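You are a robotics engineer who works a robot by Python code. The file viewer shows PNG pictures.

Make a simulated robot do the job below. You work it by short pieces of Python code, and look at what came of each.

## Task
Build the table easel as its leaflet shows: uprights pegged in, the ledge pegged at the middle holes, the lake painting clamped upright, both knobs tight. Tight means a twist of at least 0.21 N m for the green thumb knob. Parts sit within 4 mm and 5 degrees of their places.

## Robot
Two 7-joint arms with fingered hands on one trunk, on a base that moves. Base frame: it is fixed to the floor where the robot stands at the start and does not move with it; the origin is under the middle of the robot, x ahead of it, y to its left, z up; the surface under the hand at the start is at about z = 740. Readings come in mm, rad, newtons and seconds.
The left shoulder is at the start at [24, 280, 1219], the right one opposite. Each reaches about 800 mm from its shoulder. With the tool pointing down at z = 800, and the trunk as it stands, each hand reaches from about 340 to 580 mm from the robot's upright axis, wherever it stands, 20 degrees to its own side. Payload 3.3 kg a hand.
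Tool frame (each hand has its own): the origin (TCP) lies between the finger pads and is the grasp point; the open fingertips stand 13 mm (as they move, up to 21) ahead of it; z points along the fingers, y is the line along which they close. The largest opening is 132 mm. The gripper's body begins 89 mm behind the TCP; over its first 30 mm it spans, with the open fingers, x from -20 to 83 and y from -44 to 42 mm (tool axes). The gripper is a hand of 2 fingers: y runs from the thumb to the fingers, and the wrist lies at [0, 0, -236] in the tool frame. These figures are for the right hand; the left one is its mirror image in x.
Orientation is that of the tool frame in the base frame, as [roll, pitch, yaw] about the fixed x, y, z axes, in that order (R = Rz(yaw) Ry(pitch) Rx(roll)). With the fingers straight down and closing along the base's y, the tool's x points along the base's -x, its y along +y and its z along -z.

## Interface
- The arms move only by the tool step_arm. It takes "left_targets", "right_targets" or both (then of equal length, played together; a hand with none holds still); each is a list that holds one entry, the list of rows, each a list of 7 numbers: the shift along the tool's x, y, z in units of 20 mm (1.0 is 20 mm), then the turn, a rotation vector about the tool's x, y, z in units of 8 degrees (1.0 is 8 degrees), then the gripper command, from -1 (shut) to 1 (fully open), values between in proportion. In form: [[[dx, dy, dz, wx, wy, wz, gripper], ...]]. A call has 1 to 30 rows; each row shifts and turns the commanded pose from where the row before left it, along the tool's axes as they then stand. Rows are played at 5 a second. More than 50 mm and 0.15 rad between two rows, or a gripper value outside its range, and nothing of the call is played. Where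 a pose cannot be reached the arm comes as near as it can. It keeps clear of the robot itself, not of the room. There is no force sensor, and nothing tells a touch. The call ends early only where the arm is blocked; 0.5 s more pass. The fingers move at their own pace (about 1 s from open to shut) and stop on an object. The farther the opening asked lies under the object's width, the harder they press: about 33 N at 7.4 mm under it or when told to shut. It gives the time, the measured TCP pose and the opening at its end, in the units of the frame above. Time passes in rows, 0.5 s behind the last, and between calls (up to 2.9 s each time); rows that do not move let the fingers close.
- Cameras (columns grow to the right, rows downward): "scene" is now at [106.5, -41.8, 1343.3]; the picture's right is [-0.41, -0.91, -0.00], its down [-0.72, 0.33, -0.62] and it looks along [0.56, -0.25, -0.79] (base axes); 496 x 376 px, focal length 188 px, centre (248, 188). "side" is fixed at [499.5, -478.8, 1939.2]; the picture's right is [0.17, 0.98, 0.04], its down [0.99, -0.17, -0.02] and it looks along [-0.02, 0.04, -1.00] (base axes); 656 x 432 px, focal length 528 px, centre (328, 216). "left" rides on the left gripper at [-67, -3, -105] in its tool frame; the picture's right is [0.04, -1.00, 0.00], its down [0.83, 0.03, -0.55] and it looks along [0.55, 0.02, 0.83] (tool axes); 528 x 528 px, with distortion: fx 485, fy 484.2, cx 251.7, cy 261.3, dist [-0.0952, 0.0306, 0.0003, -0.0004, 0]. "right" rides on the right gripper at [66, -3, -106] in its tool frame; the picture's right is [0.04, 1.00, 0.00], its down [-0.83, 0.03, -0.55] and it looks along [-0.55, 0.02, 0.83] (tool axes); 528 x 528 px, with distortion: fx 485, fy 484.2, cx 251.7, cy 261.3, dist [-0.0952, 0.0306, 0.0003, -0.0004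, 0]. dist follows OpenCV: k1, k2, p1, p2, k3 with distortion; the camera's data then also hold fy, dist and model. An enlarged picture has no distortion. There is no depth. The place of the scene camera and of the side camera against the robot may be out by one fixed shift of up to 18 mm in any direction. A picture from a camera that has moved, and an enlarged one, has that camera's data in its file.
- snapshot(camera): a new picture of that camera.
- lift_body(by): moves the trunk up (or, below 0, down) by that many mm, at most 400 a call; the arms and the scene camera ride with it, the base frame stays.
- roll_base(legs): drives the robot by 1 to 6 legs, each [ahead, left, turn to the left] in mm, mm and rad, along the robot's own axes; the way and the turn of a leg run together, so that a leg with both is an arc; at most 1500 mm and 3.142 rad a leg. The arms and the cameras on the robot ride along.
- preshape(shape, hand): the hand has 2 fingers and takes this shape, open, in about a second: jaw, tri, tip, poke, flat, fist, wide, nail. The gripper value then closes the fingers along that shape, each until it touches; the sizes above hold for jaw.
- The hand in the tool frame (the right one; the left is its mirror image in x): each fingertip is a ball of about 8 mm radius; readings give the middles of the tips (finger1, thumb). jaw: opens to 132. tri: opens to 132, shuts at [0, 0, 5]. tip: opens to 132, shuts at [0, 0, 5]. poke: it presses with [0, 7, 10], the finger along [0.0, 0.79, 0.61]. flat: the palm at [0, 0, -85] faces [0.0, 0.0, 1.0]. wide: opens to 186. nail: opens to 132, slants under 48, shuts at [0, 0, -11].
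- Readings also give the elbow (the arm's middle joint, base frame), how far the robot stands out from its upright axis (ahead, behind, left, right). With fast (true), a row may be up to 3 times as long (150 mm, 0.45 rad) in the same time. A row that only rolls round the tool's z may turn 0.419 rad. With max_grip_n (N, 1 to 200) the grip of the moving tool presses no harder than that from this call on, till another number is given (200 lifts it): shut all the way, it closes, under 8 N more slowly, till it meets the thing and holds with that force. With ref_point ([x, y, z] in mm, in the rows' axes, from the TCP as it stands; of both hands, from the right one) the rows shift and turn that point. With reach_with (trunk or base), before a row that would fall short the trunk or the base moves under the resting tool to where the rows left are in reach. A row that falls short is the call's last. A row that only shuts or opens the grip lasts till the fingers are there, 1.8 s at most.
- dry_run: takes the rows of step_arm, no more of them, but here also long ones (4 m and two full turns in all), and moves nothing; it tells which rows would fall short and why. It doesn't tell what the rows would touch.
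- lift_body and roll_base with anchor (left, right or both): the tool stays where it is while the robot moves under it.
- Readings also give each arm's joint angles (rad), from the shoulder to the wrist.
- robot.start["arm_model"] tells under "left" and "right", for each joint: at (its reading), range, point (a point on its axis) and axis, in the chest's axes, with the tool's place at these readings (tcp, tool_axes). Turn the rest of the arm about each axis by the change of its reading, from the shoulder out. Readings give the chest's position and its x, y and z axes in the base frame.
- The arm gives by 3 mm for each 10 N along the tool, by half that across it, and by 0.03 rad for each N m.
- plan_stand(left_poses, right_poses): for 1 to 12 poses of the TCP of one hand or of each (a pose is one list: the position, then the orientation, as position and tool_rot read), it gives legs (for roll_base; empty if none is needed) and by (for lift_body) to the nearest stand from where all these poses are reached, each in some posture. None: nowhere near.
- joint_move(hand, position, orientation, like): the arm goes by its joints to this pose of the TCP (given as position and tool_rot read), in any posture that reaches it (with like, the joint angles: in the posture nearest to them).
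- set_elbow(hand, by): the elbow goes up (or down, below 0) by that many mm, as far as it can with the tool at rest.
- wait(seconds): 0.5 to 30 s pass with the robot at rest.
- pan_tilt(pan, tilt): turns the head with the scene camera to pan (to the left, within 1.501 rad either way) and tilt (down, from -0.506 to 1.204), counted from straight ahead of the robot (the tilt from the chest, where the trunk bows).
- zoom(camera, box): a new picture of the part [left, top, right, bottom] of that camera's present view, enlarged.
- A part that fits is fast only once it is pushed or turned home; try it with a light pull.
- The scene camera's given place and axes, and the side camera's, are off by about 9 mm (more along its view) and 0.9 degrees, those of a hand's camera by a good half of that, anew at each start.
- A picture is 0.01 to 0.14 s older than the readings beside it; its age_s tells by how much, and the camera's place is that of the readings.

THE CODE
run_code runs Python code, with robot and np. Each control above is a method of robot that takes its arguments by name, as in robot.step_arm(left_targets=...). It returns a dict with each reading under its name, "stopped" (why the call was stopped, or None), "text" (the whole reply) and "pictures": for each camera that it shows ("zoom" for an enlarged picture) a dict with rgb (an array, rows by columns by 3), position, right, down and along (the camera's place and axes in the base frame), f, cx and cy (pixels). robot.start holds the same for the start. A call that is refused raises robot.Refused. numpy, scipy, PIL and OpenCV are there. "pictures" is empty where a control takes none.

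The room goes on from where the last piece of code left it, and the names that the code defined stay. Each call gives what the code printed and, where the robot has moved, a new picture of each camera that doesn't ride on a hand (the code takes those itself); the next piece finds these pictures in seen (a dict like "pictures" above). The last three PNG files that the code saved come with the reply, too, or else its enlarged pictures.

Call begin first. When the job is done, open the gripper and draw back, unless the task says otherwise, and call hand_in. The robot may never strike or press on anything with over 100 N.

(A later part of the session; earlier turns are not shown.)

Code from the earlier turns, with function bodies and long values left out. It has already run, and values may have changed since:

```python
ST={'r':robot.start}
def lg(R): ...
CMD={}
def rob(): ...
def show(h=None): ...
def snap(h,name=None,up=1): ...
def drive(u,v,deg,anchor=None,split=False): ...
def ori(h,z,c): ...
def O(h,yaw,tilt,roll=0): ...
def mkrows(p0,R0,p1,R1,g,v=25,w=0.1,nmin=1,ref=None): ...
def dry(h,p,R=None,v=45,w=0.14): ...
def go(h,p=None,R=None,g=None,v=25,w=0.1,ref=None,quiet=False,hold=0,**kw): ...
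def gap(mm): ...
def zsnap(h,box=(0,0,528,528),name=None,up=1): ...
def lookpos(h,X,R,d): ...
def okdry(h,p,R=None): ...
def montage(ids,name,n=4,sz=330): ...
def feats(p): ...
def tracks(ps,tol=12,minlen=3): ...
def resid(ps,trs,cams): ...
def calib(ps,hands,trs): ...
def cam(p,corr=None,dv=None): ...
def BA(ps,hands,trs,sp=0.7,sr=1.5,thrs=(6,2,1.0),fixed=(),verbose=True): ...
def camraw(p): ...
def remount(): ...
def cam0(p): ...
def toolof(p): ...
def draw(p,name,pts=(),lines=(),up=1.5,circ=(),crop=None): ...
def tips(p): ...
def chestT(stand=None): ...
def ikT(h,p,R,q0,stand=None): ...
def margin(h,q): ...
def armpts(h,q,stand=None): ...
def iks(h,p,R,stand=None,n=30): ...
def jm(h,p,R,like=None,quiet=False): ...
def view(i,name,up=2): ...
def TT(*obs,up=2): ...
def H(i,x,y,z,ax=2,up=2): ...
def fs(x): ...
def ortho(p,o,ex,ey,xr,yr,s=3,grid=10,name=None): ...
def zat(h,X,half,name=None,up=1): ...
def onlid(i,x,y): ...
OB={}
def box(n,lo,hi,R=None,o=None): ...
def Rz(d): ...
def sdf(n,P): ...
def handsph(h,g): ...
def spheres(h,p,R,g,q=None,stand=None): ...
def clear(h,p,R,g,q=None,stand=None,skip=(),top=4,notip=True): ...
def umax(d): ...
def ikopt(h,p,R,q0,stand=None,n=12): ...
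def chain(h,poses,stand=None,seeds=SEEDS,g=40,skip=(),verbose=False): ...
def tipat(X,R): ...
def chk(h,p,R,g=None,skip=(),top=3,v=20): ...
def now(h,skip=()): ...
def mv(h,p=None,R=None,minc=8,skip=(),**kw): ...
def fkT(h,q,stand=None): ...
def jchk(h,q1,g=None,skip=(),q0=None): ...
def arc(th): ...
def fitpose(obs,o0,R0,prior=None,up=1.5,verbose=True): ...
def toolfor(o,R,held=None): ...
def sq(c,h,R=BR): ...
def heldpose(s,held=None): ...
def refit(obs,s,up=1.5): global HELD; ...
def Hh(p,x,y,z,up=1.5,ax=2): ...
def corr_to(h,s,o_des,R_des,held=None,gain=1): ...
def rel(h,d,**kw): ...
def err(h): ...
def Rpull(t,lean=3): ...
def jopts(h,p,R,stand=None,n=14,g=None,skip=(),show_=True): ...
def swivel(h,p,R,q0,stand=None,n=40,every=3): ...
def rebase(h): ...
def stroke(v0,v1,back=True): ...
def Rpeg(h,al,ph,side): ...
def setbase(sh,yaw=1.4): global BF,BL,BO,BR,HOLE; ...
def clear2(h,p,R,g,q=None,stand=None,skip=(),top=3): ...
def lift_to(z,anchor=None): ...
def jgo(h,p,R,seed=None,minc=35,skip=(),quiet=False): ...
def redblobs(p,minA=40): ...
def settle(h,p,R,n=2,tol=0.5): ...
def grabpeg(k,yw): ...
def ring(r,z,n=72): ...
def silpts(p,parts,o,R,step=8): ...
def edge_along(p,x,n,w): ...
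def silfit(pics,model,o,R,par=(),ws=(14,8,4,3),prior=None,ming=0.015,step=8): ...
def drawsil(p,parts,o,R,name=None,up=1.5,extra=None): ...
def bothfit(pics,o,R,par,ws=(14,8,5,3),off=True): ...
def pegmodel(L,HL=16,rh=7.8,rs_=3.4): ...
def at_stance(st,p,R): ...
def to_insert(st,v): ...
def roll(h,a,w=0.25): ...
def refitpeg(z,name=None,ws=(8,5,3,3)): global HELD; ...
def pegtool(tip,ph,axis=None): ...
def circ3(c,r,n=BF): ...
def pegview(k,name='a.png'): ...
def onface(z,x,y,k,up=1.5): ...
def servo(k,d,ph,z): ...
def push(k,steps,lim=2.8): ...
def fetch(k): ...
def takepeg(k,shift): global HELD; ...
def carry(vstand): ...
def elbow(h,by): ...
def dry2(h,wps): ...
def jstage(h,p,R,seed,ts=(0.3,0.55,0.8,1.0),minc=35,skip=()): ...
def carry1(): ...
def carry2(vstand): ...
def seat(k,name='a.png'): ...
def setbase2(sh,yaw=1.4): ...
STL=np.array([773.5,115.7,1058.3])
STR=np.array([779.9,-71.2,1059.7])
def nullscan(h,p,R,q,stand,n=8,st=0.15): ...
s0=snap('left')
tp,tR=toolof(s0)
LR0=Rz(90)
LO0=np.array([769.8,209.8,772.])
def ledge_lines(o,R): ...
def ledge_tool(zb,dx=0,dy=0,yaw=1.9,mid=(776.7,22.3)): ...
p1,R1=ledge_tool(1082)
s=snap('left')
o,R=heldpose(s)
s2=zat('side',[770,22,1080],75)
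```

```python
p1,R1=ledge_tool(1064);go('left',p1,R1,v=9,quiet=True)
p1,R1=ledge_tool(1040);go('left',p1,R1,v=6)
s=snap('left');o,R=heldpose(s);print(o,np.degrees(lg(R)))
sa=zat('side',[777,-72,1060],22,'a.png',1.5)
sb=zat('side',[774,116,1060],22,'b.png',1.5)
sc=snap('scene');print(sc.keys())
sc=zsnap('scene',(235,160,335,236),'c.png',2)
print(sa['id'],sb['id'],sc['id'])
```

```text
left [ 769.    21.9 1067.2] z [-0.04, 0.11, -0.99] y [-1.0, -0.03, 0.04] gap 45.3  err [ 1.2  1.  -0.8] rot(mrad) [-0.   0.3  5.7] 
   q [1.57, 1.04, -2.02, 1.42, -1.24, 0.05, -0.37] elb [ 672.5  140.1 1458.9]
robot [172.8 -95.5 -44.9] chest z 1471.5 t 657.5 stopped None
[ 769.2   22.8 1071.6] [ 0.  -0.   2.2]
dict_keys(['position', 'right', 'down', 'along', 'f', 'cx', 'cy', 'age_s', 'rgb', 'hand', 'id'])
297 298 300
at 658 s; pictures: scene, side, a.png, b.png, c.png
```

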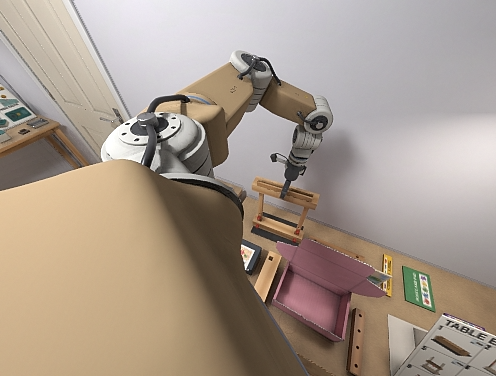

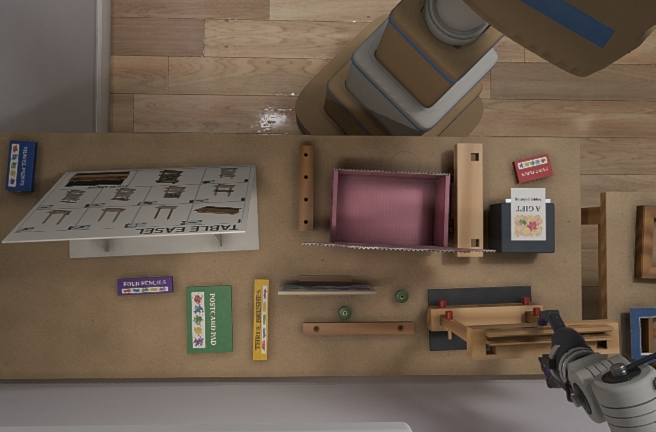

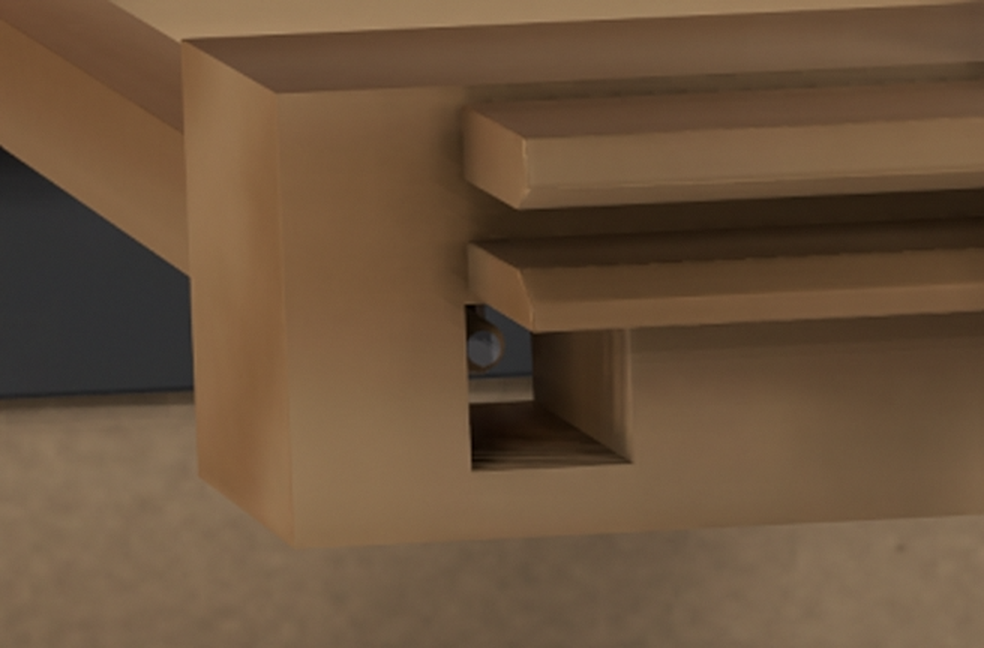

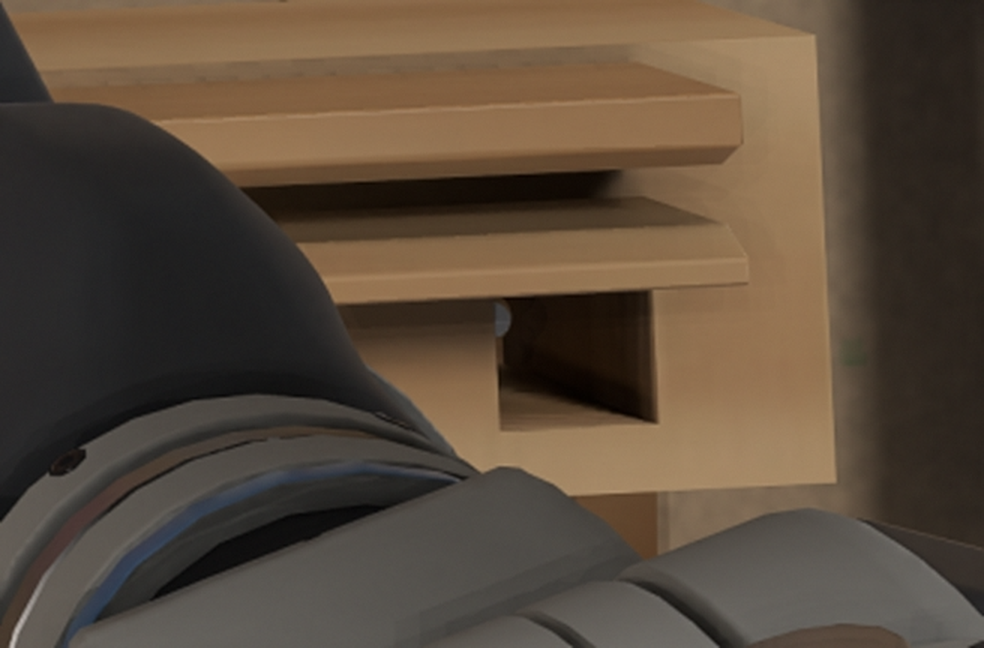

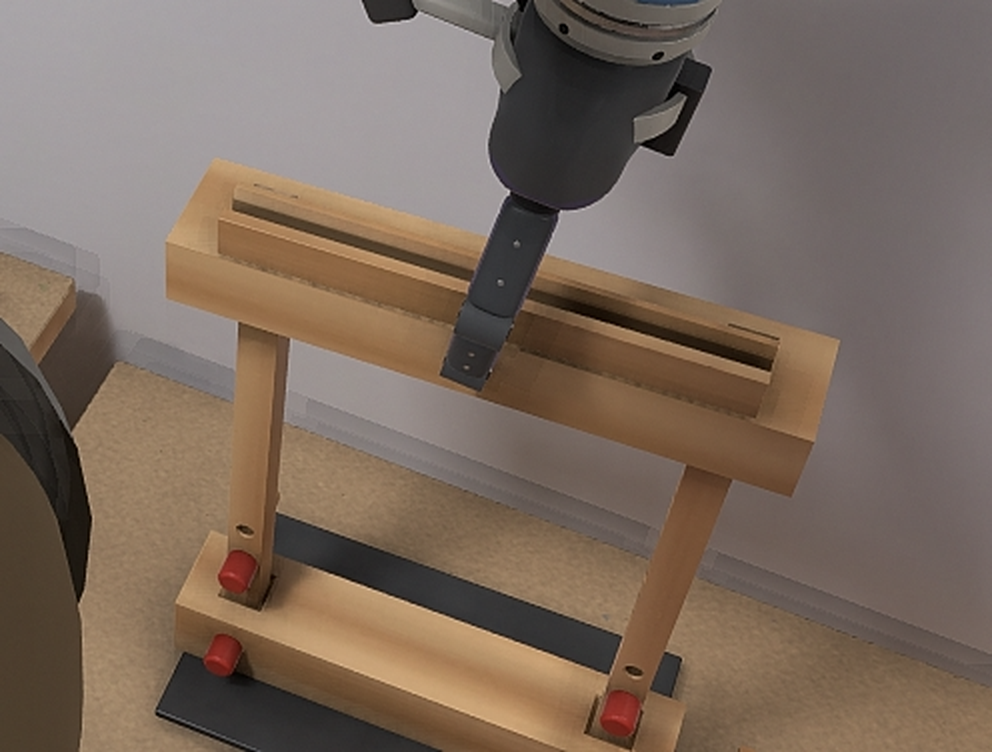

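```python
zt=o[2]
for nm,p,cs,stp,zs in (('R',sa,[(465,305),(633,463),(471,470)],(483,348),1059.7),('L',sb,[(500,431),(658,423)],(494,319),1058.3)):
    C=[Hh(p,*c,zt) for c in cs];S_=Hh(p,*stp,zs)
    if nm=='R': hc=(C[0]+C[1])/2;print('size',C[2]-C[0],C[1]-C[2])
    else: hc=(C[0]+C[1])/2+[-9.4,-0.3,0];print('size',C[1]-C[0])
    print(nm,'hole',hc,'stud',S_,'stud-hole',S_-hc)
print([o+R@np.array([8.6,y,0]) for y in(-95,95)])
```

```text
size [18.5  0.6  0. ] [-0.6 18.6  0. ]
R hole [ 781.3  -69.6 1071.6] stud [ 779.8  -73.  1059.7] stud-hole [ -1.5  -3.4 -11.9]
size [-0.8 18.5  0. ]
L hole [ 773.8  119.2 1071.6] stud [ 773.7  117.2 1058.3] stud-hole [ -0.1  -2.  -13.3]
[array([ 781.5,  -71.7, 1071.5]), array([ 774.2,  118.1, 1071.7])]
at 658 s; pictures: none, as the robot has not moved
```

```python
s=snap('left');o,R=heldpose(s)
od=o+[-0.8,-1.8,0];Rd=Rz(-0.4)@R
p,Rt=corr_to('left',s,od,Rd);go('left',p,Rt,quiet=True);print(err('left'))
for k in range(4):
    rel('left',[0,0,-4],v=2,quiet=True);e=err('left');print(k,np.round(heldpose(snap('left'))[0],1),np.round(e,1))
    if e[2]>2.5: break
s=snap('left');o,R=heldpose(s)
s2=zat('side',[770,22,1050],60);draw(s2,'a.png',lines=ledge_lines(o,R),up=1.5)
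sc=zsnap('scene',(235,160,335,236),'c.png',2)
```

```text
[2.4 0.1 0.8 1.  1.3 2.8]
0 [ 769.1   20.4 1068. ] [2.2 0.2 0.3 1.  1.3 2.8]
1 [ 767.9   20.1 1063.3] [ 0.8 -0.3 -1.1  1.   1.3  2.8]
2 [ 769.2   21.2 1060.3] [1.3 0.6 0.5 1.  1.3 2.8]
3 [ 767.8   21.3 1054.3] [ 0.5  0.5 -1.8  1.   1.3  4.8]
at 661 s; pictures: scene, side, a.png, c.png
```

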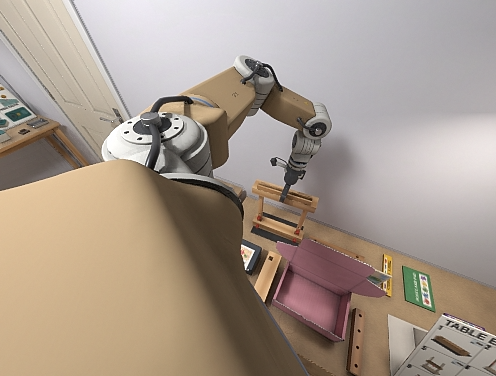

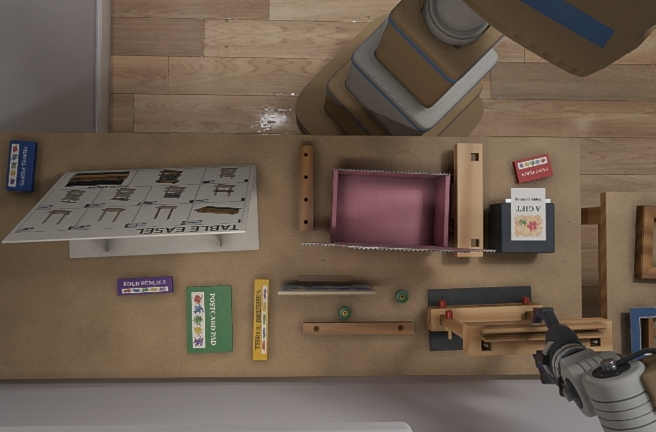

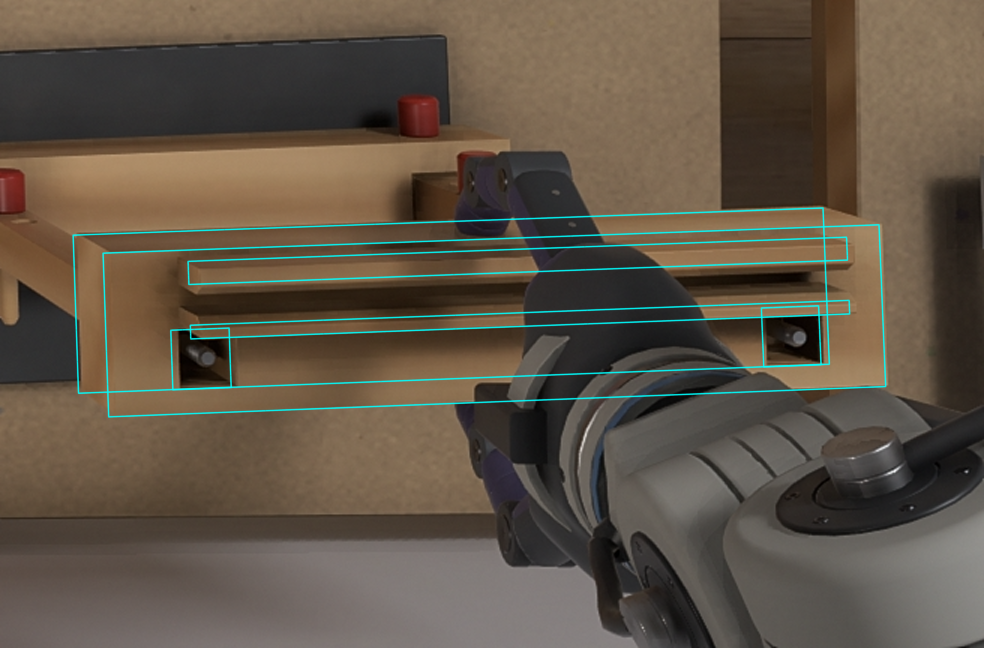

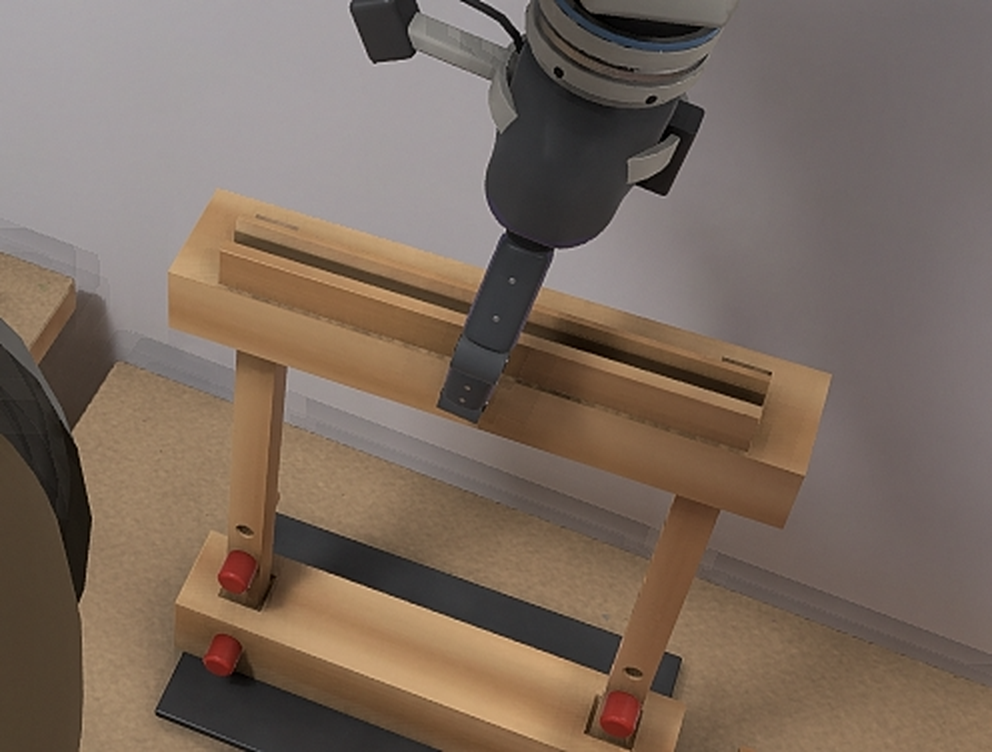

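```python
pA=CMD['left'][0].copy();RA=CMD['left'][1].copy();zA=1055.5
def ltgt(ztop):
    t=(zA-ztop)/(zA-869);return pA+np.array([0.5*t,0.7*t,ztop-zA]),RA
print(chk('left',*ltgt(869),top=6),dry2('left',[ltgt(869)]))
for zt_ in (1047,1037,1022,1000,975,950):
    go('left',*ltgt(zt_),v=5,quiet=True);e=err('left');print(zt_,np.round(e,1))
    if e[2]>2.5 or np.abs(e[:2]).max()>3: break
s=snap('left');o,R=heldpose(s)
s2=zat('side',[770,22,960],80);draw(s2,'a.png',lines=ledge_lines(o,R),up=1.5)
sc=zsnap('scene',(235,160,335,236),'c.png',2)
```

```text
[(15, 'upL', 'camera'), (19, 'stR', 'wrist'), (21, 'stL', 'camera'), (24, 'upR', 'block'), (61, 'base', 'tip'), (80, 'peguR', 'tip')] every row is in reach
1047 [ 1.4  1.1 -0.2  1.   1.3  2.8]
1037 [ 1.7  0.7 -0.8  1.   1.3  2.8]
1022 [2.1 1.3 0.2 1.  1.3 2.8]
1000 [ 1.  -0.3 -0.8  1.   1.3  4.8]
975 [ 1.7  1.7 -0.3  1.   1.3  2.8]
950 [ 0.6  0.2 -1.8  1.   1.3  2.8]
at 668 s; pictures: scene, side, a.png, c.png
```

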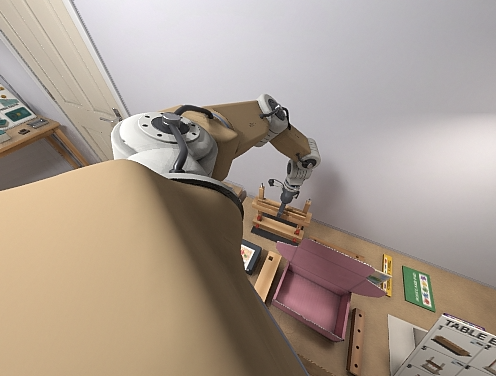

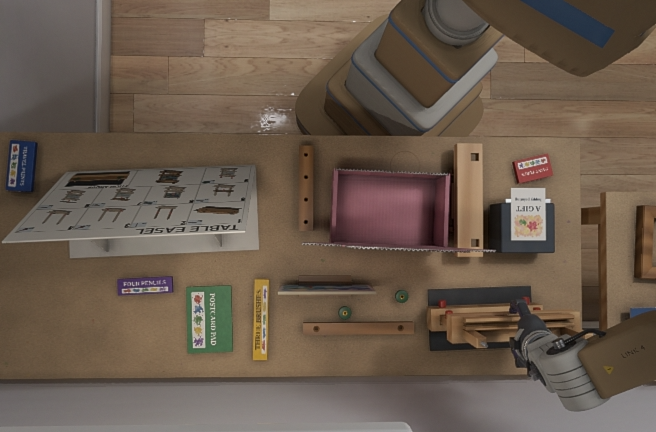

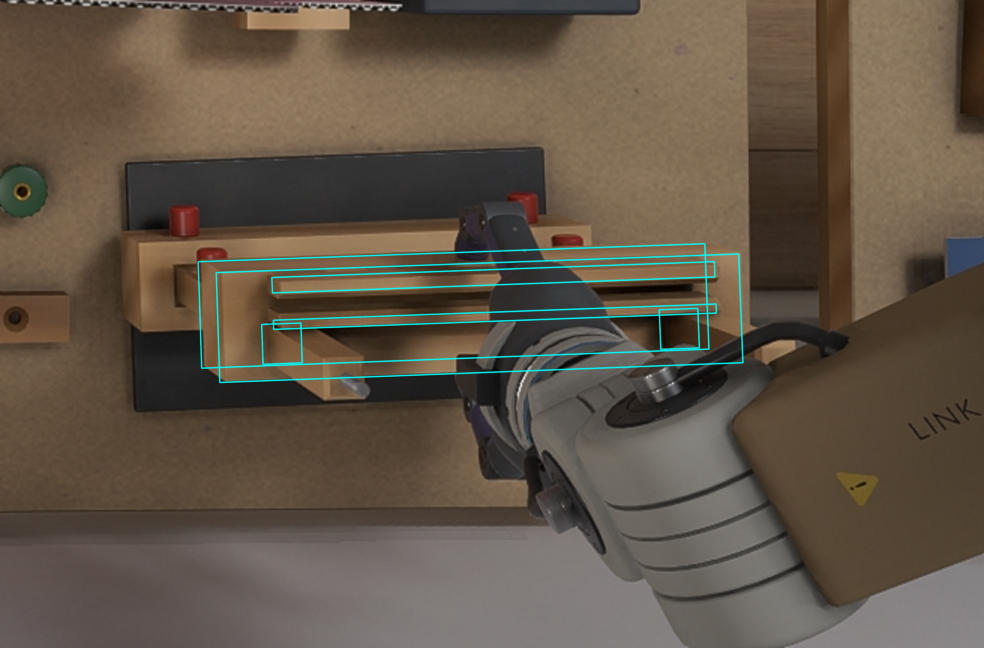

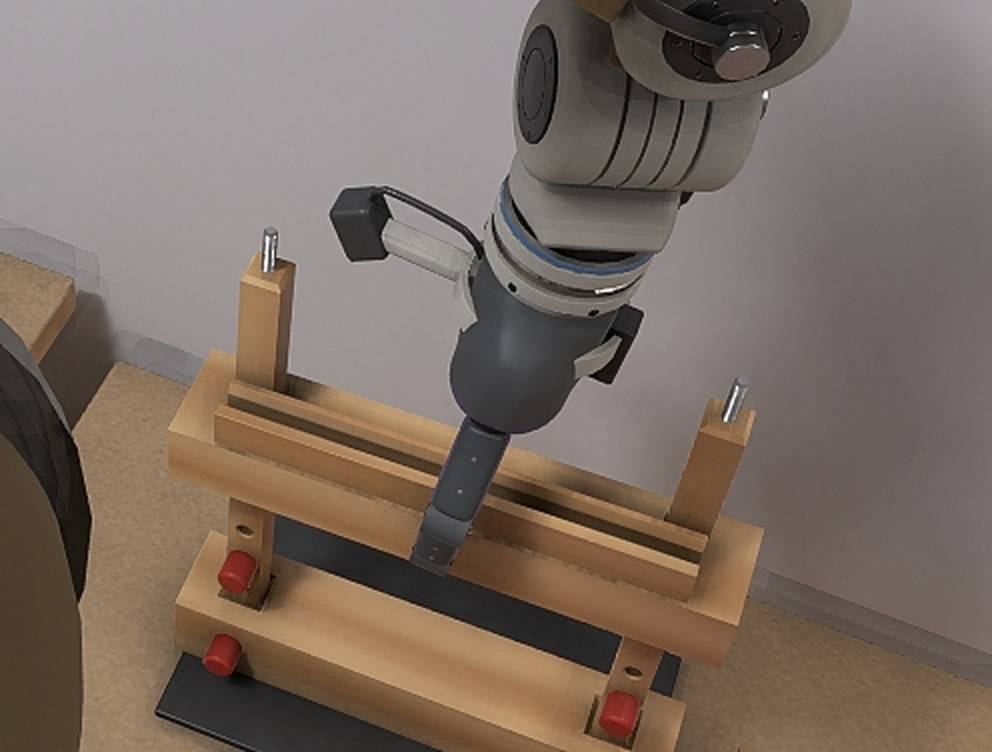

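```python
for zt_ in (920,895,878,874,871,868,866,864):
    go('left',*ltgt(zt_),v=6 if zt_>877 else 2,quiet=True);e=err('left');print(zt_,np.round(e,1),np.round(heldpose(snap('left'))[0],1))
    if e[2]>1.8 or np.abs(e[:2]).max()>3.2: break
s=snap('left');o,R=heldpose(s)
s2=zat('side',[770,22,880],80);draw(s2,'a.png',lines=ledge_lines(o,R),up=1.5)
sc=zsnap('scene',(235,170,335,246),'c.png',2);show('left');print(now('left'))
```

```text
920 [ 1.8  0.1 -0.7  1.   1.3  4.8] [769.2  20.8 919.4]
895 [ 2.  -2.2 -1.2  1.   1.3  2.8] [770.   19.2 894.1]
878 [ 2.   1.2 -1.3 -1.   1.3  4.8] [769.8  21.9 877. ]
874 [2.  0.3 0.8 1.  0.3 0.7] [769.7  21.  875.3]
871 [ 1.1  0.5 -0.7  1.   0.3  2.7] [769.1  21.3 870.7]
868 [ 1.3  0.4 -0.1  1.   0.3  2.7] [769.   21.1 868.3]
866 [1.3 0.2 1.5 2.9 4.3 7.2] [769.1  20.8 867.9]
864 [ 1.3 -0.5  3.6  2.9  3.3  7. ] [768.6  20.4 867.7]
left [768.9  19.4 864.1] z [-0.04, 0.12, -0.99] y [-1.0, -0.03, 0.04] gap 46.0  err [ 1.3 -0.5  3.6] rot(mrad) [2.9 3.3 7. ] 
   q [0.92, 0.46, -2.23, 0.31, -0.7, 0.5, -0.47] elb [ 607.9   18.5 1289.8]
robot [172.8 -95.5 -44.9] chest z 1470.7 t 676.8 stopped None
[(15, 'upL', 'camera'), (19, 'stR', 'wrist'), (23, 'upR', 'block')]
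at 677 s; pictures: scene, side, a.png, c.png
```

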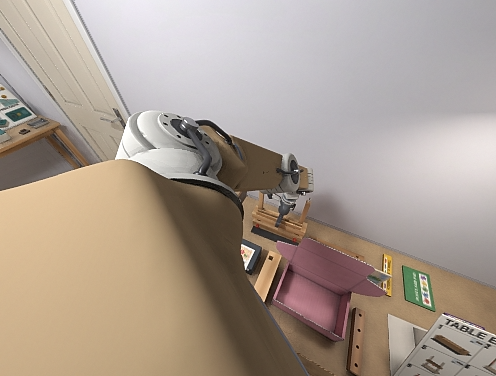

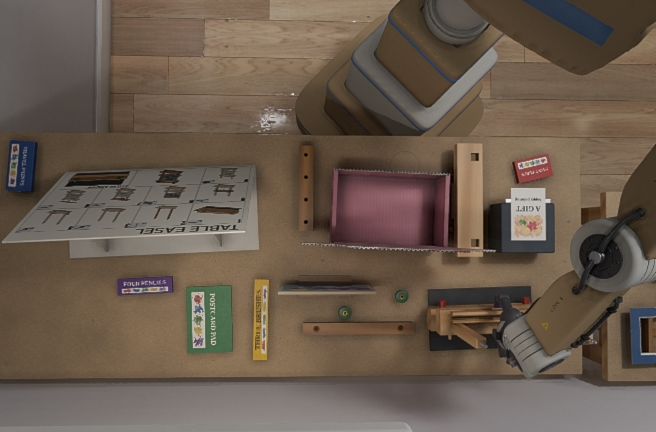

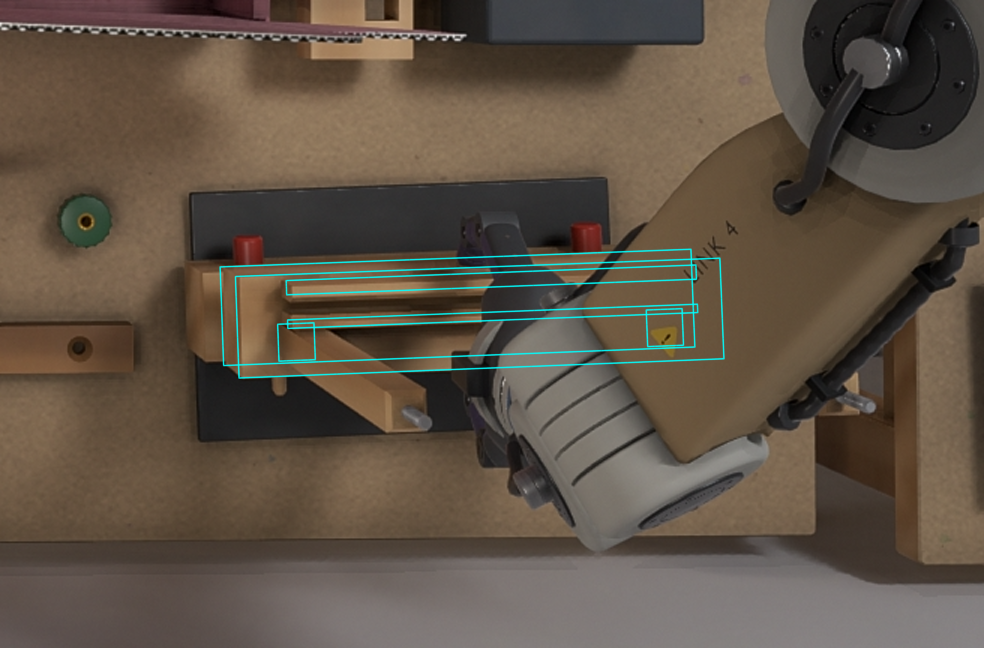

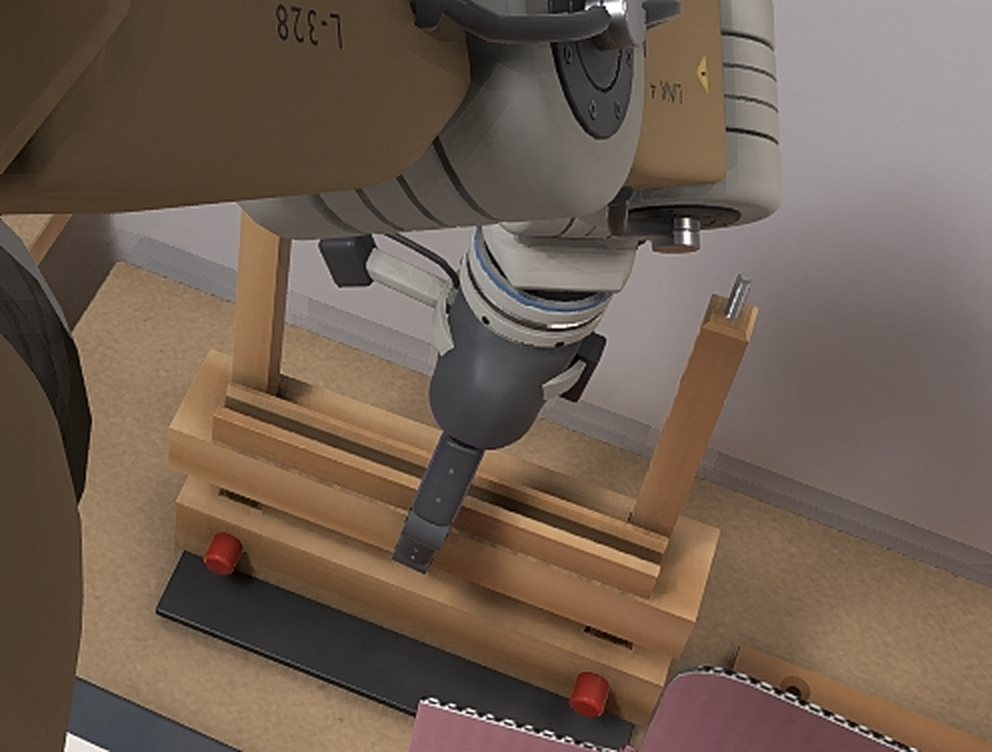

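```python
rel('left',[0,0,3.5],quiet=True)
go('left',g=gap(72),hold=3,quiet=True)
LEDO=np.array([768.7,21.3,868.])
box('ledge',[-25.6,-125,-32],[25.6,125,0],Rz(1.6),LEDO);box('ledger',[-25.6,-104,0],[-1.8,104,18],Rz(1.6),LEDO)
rel('left',[0,0,40],v=10,quiet=True)
mv('left',CMD['left'][0]+[0,0,90],v=20)
pa=snap('left','a.png',2);print(pa['id'])
mv('left',CMD['left'][0]+[0,0,120],v=25)
sb=zat('side',[770,22,900],80,'b.png',1.5)
```

```text
left [770.1  21.7 991.8] z [-0.04, 0.12, -0.99] y [-1.0, -0.02, 0.04] gap 71.5  err [ 2.5  1.8 -2.2] rot(mrad) [1.  2.3 2.9] 
   q [1.3, 0.94, -1.94, 1.2, -1.08, 0.03, -0.47] elb [ 670.   118.3 1411.1]
robot [172.8 -95.5 -44.9] chest z 1472.6 t 682.6 stopped None
   path [(15, 'upL', 'camera'), (21, 'stL', 'camera'), (28, 'upR', 'block')] now [(45, 'stL', 'camera'), (57, 'stR', 'block'), (66, 'upL', 'camera')]
323
left [ 767.9   22.8 1114.7] z [-0.04, 0.11, -0.99] y [-1.0, -0.02, 0.04] gap 71.5  err [0.3 2.9 0.7] rot(mrad) [-0.   0.3  3.7] 
   q [1.67, 1.08, -1.98, 1.49, -1.38, 0.06, -0.37] elb [ 670.9  150.4 1480.8]
robot [172.8 -95.5 -44.9] chest z 1473.8 t 684.1 stopped None
   path [(65, 'stL', 'camera'), (73, 'stR', 'block'), (78, 'upR', 'finger')] now [(92, 'wall', 'wrist'), (99, 'stL', 'tip'), (101, 'stR', 'tip')]
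at 684 s; pictures: scene, side, a.png, b.png
```

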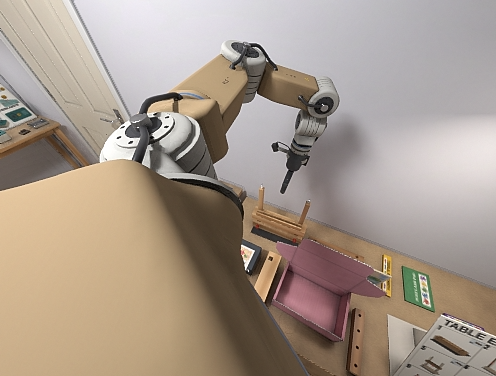

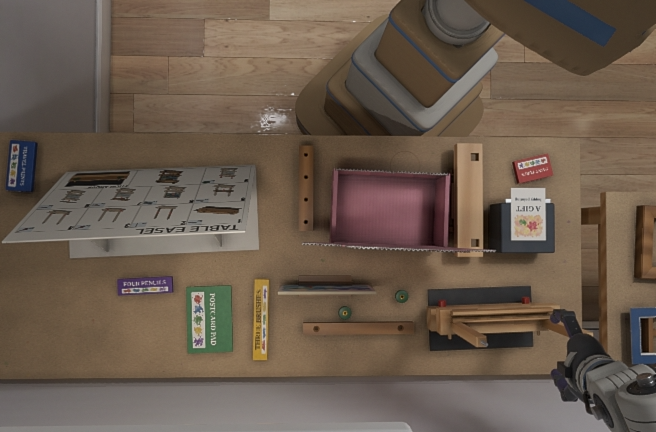

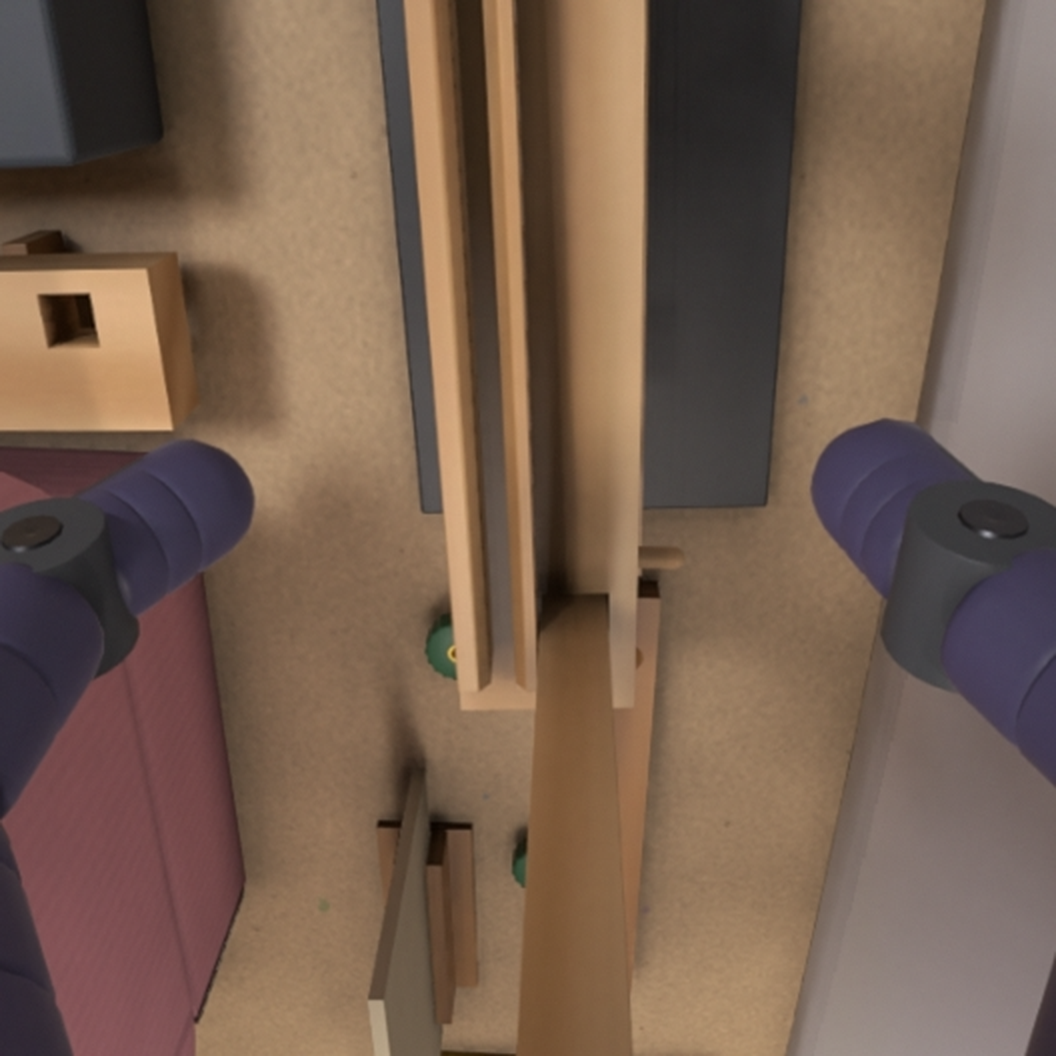

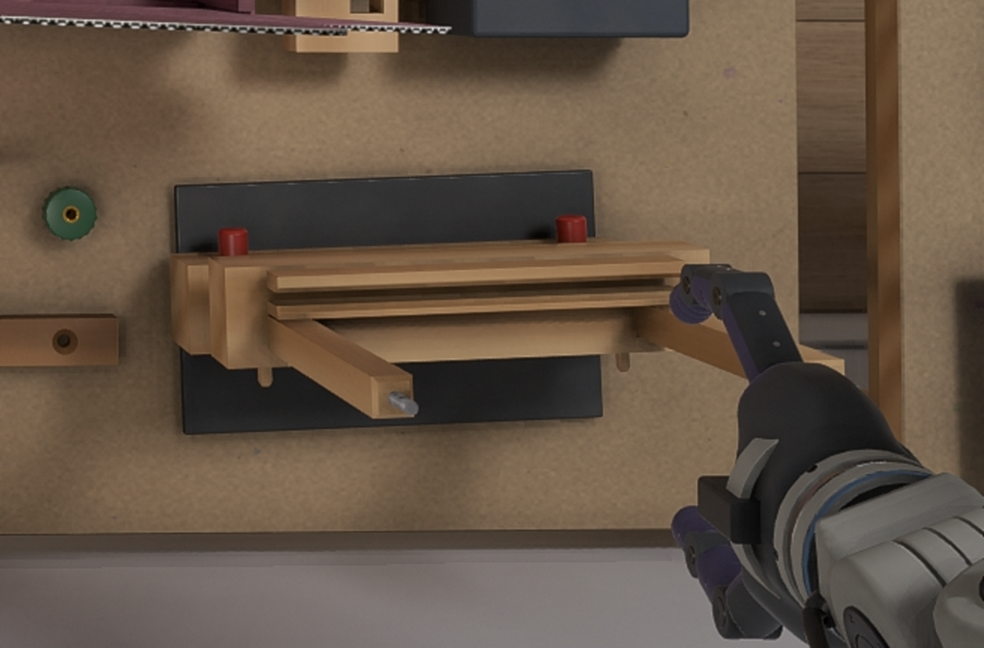

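```python
q0=np.array(ST['r']['left_joint angles']);Ry=O('left',90,0)
pk=[([710,-336,960],Ry),([710,-336,855],Ry)]
hi=[([710,-336,1040],Ry),([725,-300,1105],Ry),([735,22,1105],Ry),([756,22,1030],Ry),([756,22,985],Ry)]
SK=('painting','pholder')
for st in [(175,-250,-45),(175,-300,-45),(175,-350,-45),(176,-300,-35),(176,-350,-35),(176,-400,-35),(176,-400,-30)]:
    for cz in (1280,1330):
        b=chain('left',pk,stand=(*st,cz),seeds=[q0],g=25,skip=SK)
        print(st,cz,'pick %.2f'%b[1],[round(margin('left',q),2) for q in b[3]],b[2],np.round(b[3][-1],2).tolist())
    for cz in (1440,1470):
        b=chain('left',hi,stand=(*st,cz),seeds=[q0],g=6,skip=SK)
        print(st,cz,'   hi %.2f'%b[1],[round(margin('left',q),2) for q in b[3]],b[2],np.round(b[3][-1],2).tolist())
```

```text
(175, -250, -45) 1280 pick 0.31 [0.31, 0.39] (np.float64(64.22043037332256), 'lid') [1.51, 0.54, -2.05, 1.28, -1.08, 0.09, -0.01]
(175, -250, -45) 1330 pick 0.36 [0.36, 0.44] (np.float64(62.40126924574855), 'lid') [1.36, 0.48, -1.99, 1.11, -1.03, 0.05, -0.11]
(175, -250, -45) 1440    hi 0.07 [0.38, 0.32, 0.59, 0.64, 0.11] (np.float64(121.20982791248105), 'wall') [-1.05, 1.88, -0.03, 1.55, -0.47, 0.17, -0.52]
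(175, -250, -45) 1470    hi 0.17 [0.4, 0.34, 0.65, 0.48, 0.62] (np.float64(116.74192963576843), 'wall') [0.77, 1.43, -1.49, 1.39, -0.85, 0.02, -0.82]
(175, -300, -45) 1280 pick 0.29 [0.29, 0.4] (np.float64(64.19148853053193), 'lid') [1.53, 0.71, -2.05, 1.47, -1.07, 0.01, -0.01]
(175, -300, -45) 1330 pick 0.34 [0.34, 0.44] (np.float64(62.272616291865816), 'lid') [1.35, 0.67, -1.95, 1.32, -1.03, -0.05, -0.12]
(175, -300, -45) 1440    hi 0.06 [0.36, 0.29, 0.56, 0.73, 0.63] (np.float64(122.86325457857583), 'wall') [0.32, 1.57, -1.07, 1.42, -0.84, 0.1, -0.9]
(175, -300, -45) 1470    hi 0.14 [0.41, 0.31, 0.64, 0.64, 0.7] (np.float64(123.3211814638288), 'wall') [0.54, 1.49, -1.35, 1.33, -0.77, 0.11, -0.92]
(175, -350, -45) 1280 pick 0.25 [0.25, 0.38] (np.float64(63.31334119846255), 'lid') [1.51, 0.88, -2.02, 1.62, -1.08, -0.06, -0.06]
(175, -350, -45) 1330 pick 0.31 [0.31, 0.45] (np.float64(61.58375411023354), 'lid') [1.32, 0.84, -1.93, 1.47, -1.02, -0.11, -0.15]
(175, -350, -45) 1440    hi 0.08 [0.35, 0.24, 0.54, 0.78, 0.78] (np.float64(123.74960830480484), 'wall') [0.12, 1.62, -1.04, 1.33, -0.68, 0.24, -0.95]
(175, -350, -45) 1470    hi 0.18 [0.4, 0.29, 0.61, 0.8, 0.8] (np.float64(123.32607178003457), 'wall') [0.33, 1.53, -1.26, 1.22, -0.67, 0.23, -0.98]
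(176, -300, -35) 1280 pick 0.33 [0.33, 0.39] (np.float64(61.732302318277945), 'lid') [1.51, 0.38, -2.06, 1.15, -1.08, 0.15, -0.15]
(176, -300, -35) 1330 pick 0.37 [0.37, 0.43] (np.float64(59.784556577097106), 'lid') [1.35, 0.33, -2.01, 0.95, -1.04, 0.11, -0.26]
(176, -300, -35) 1440    hi 0.05 [0.38, 0.32, 0.05, 0.33, 0.46] (np.float64(121.89697954213455), 'wall') [1.22, 1.28, -1.8, 1.23, -1.0, 0.08, -0.97]
(176, -300, -35) 1470    hi 0.16 [0.4, 0.36, 0.16, 0.42, 0.54] (np.float64(122.45137237109304), 'wall') [1.09, 1.21, -1.75, 1.14, -0.93, 0.1, -0.99]
(176, -350, -35) 1280 pick 0.32 [0.32, 0.4] (np.float64(61.61524735087623), 'lid') [1.52, 0.56, -2.05, 1.34, -1.07, 0.07, -0.15]
(176, -350, -35) 1330 pick 0.35 [0.35, 0.43] (np.float64(59.75526935722084), 'lid') [1.36, 0.52, -1.98, 1.18, -1.03, 0.01, -0.26]
(176, -350, -35) 1440    hi 0.03 [0.37, 0.32, 0.03, 0.34, 0.49] (np.float64(122.03448675252514), 'wall') [1.15, 1.33, -1.76, 1.13, -0.98, 0.15, -1.11]
(176, -350, -35) 1470    hi 0.15 [0.39, 0.34, 0.15, 0.44, 0.57] (np.float64(122.03638046962521), 'wall') [1.03, 1.26, -1.74, 1.03, -0.9, 0.19, -1.11]
(176, -400, -35) 1280 pick 0.29 [0.29, 0.4] (np.float64(60.849785173611565), 'lid') [1.53, 0.73, -2.05, 1.49, -1.07, 0.01, -0.2]
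(176, -400, -35) 1330 pick 0.34 [0.34, 0.45] (np.float64(59.120380597792476), 'lid') [1.35, 0.69, -1.96, 1.33, -1.02, -0.05, -0.3]
(176, -400, -35) 1440    hi -0.30 [0.37, 0.29, 0.62, 0.16, 0.03] (np.float64(125.38218942460139), 'wall') [-1.12, 2.03, -0.32, 1.29, -0.09, 0.51, -0.55]
(176, -400, -35) 1470    hi -1.14 [0.4, 0.32, 0.63, 0.03] (np.float64(144.31909798913216), 'wall') [-1.12, 1.88, 0.04, 1.22, -0.53, 0.45, -0.85]
(176, -400, -30) 1280 pick 0.32 [0.32, 0.4] (np.float64(59.89255852791432), 'lid') [1.52, 0.57, -2.06, 1.34, -1.06, 0.08, -0.25]
(176, -400, -30) 1330 pick 0.35 [0.35, 0.43] (np.float64(58.06575692840228), 'lid') [1.35, 0.53, -1.97, 1.17, -1.03, 0.02, -0.36]
(176, -400, -30) 1440    hi 0.09 [0.37, 0.32, 0.09, 0.35, 0.48] (np.float64(120.79385255108093), 'wall') [1.22, 1.17, -1.89, 0.83, -0.98, 0.3, -1.27]
(176, -400, -30) 1470    hi 0.19 [0.4, 0.35, 0.19, 0.44, 0.58] (np.float64(120.84615046357737), 'wall') [1.12, 1.09, -1.91, 0.71, -0.89, 0.38, -1.25]
at 684 s; pictures: none, as the robot has not moved
```

```python
mv('left',[760,22,1125],O('left',90,0),g=gap(40),quiet=True)
drive(174,-300,-45);rebase('left');print(rob())
mv('left',[735,-200,1000],O('left',90,-10),g=gap(40))
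pa=snap('left','a.png',2);print(pa['id'])
lift_to(1330,anchor='left');rebase('left')
mv('left',[690,-270,950],O('left',110,-10))
pb=snap('left','b.png',2);print(pb['id'])
sb=zat('side',[740,-150,850],130,'c.png',1.5);print(sb['id'])
```

```text
[ 171.2 -302.5  -45.6]
left [ 736.1 -198.7 1000.2] z [0.0, -0.17, -0.99] y [-1.0, 0.0, -0.0] gap 39.6  err [1.1 1.3 0.2] rot(mrad) [ 3.5 -2.6 -1.1] 
   q [1.3, 1.24, -1.98, 1.6, -0.74, -0.04, -0.45] elb [ 654.4  -11.7 1432.8]
robot [ 171.3 -302.4  -45.6] chest z 1474.5 t 689.3 stopped None
   path [(48, 'stR', 'camera'), (54, 'lid', 'finger'), (61, 'upR', 'camera')] now [(47, 'stR', 'camera'), (56, 'lid', 'finger'), (60, 'upR', 'camera')]
326
left [ 691.4 -268.   948.9] z [0.06, -0.16, -0.99] y [-0.94, -0.34, -0.0] gap 39.6  err [ 1.4  2.  -1.1] rot(mrad) [ 3.3 -1.5 -1.1] 
   q [1.52, 1.19, -1.86, 1.99, -1.1, -0.22, 0.3] elb [ 659.2  -27.9 1318.5]
robot [ 171.2 -302.4  -45.6] chest z 1330.7 t 693.9 stopped None
   path [(14, 'lid', 'finger'), (61, 'stR', 'camera'), (64, 'painting', 'tip')] now [(15, 'lid', 'finger'), (63, 'painting', 'tip'), (118, 'pbox', 'tip')]
328
329
at 694 s; pictures: scene, side, a.png, b.png, c.png
```

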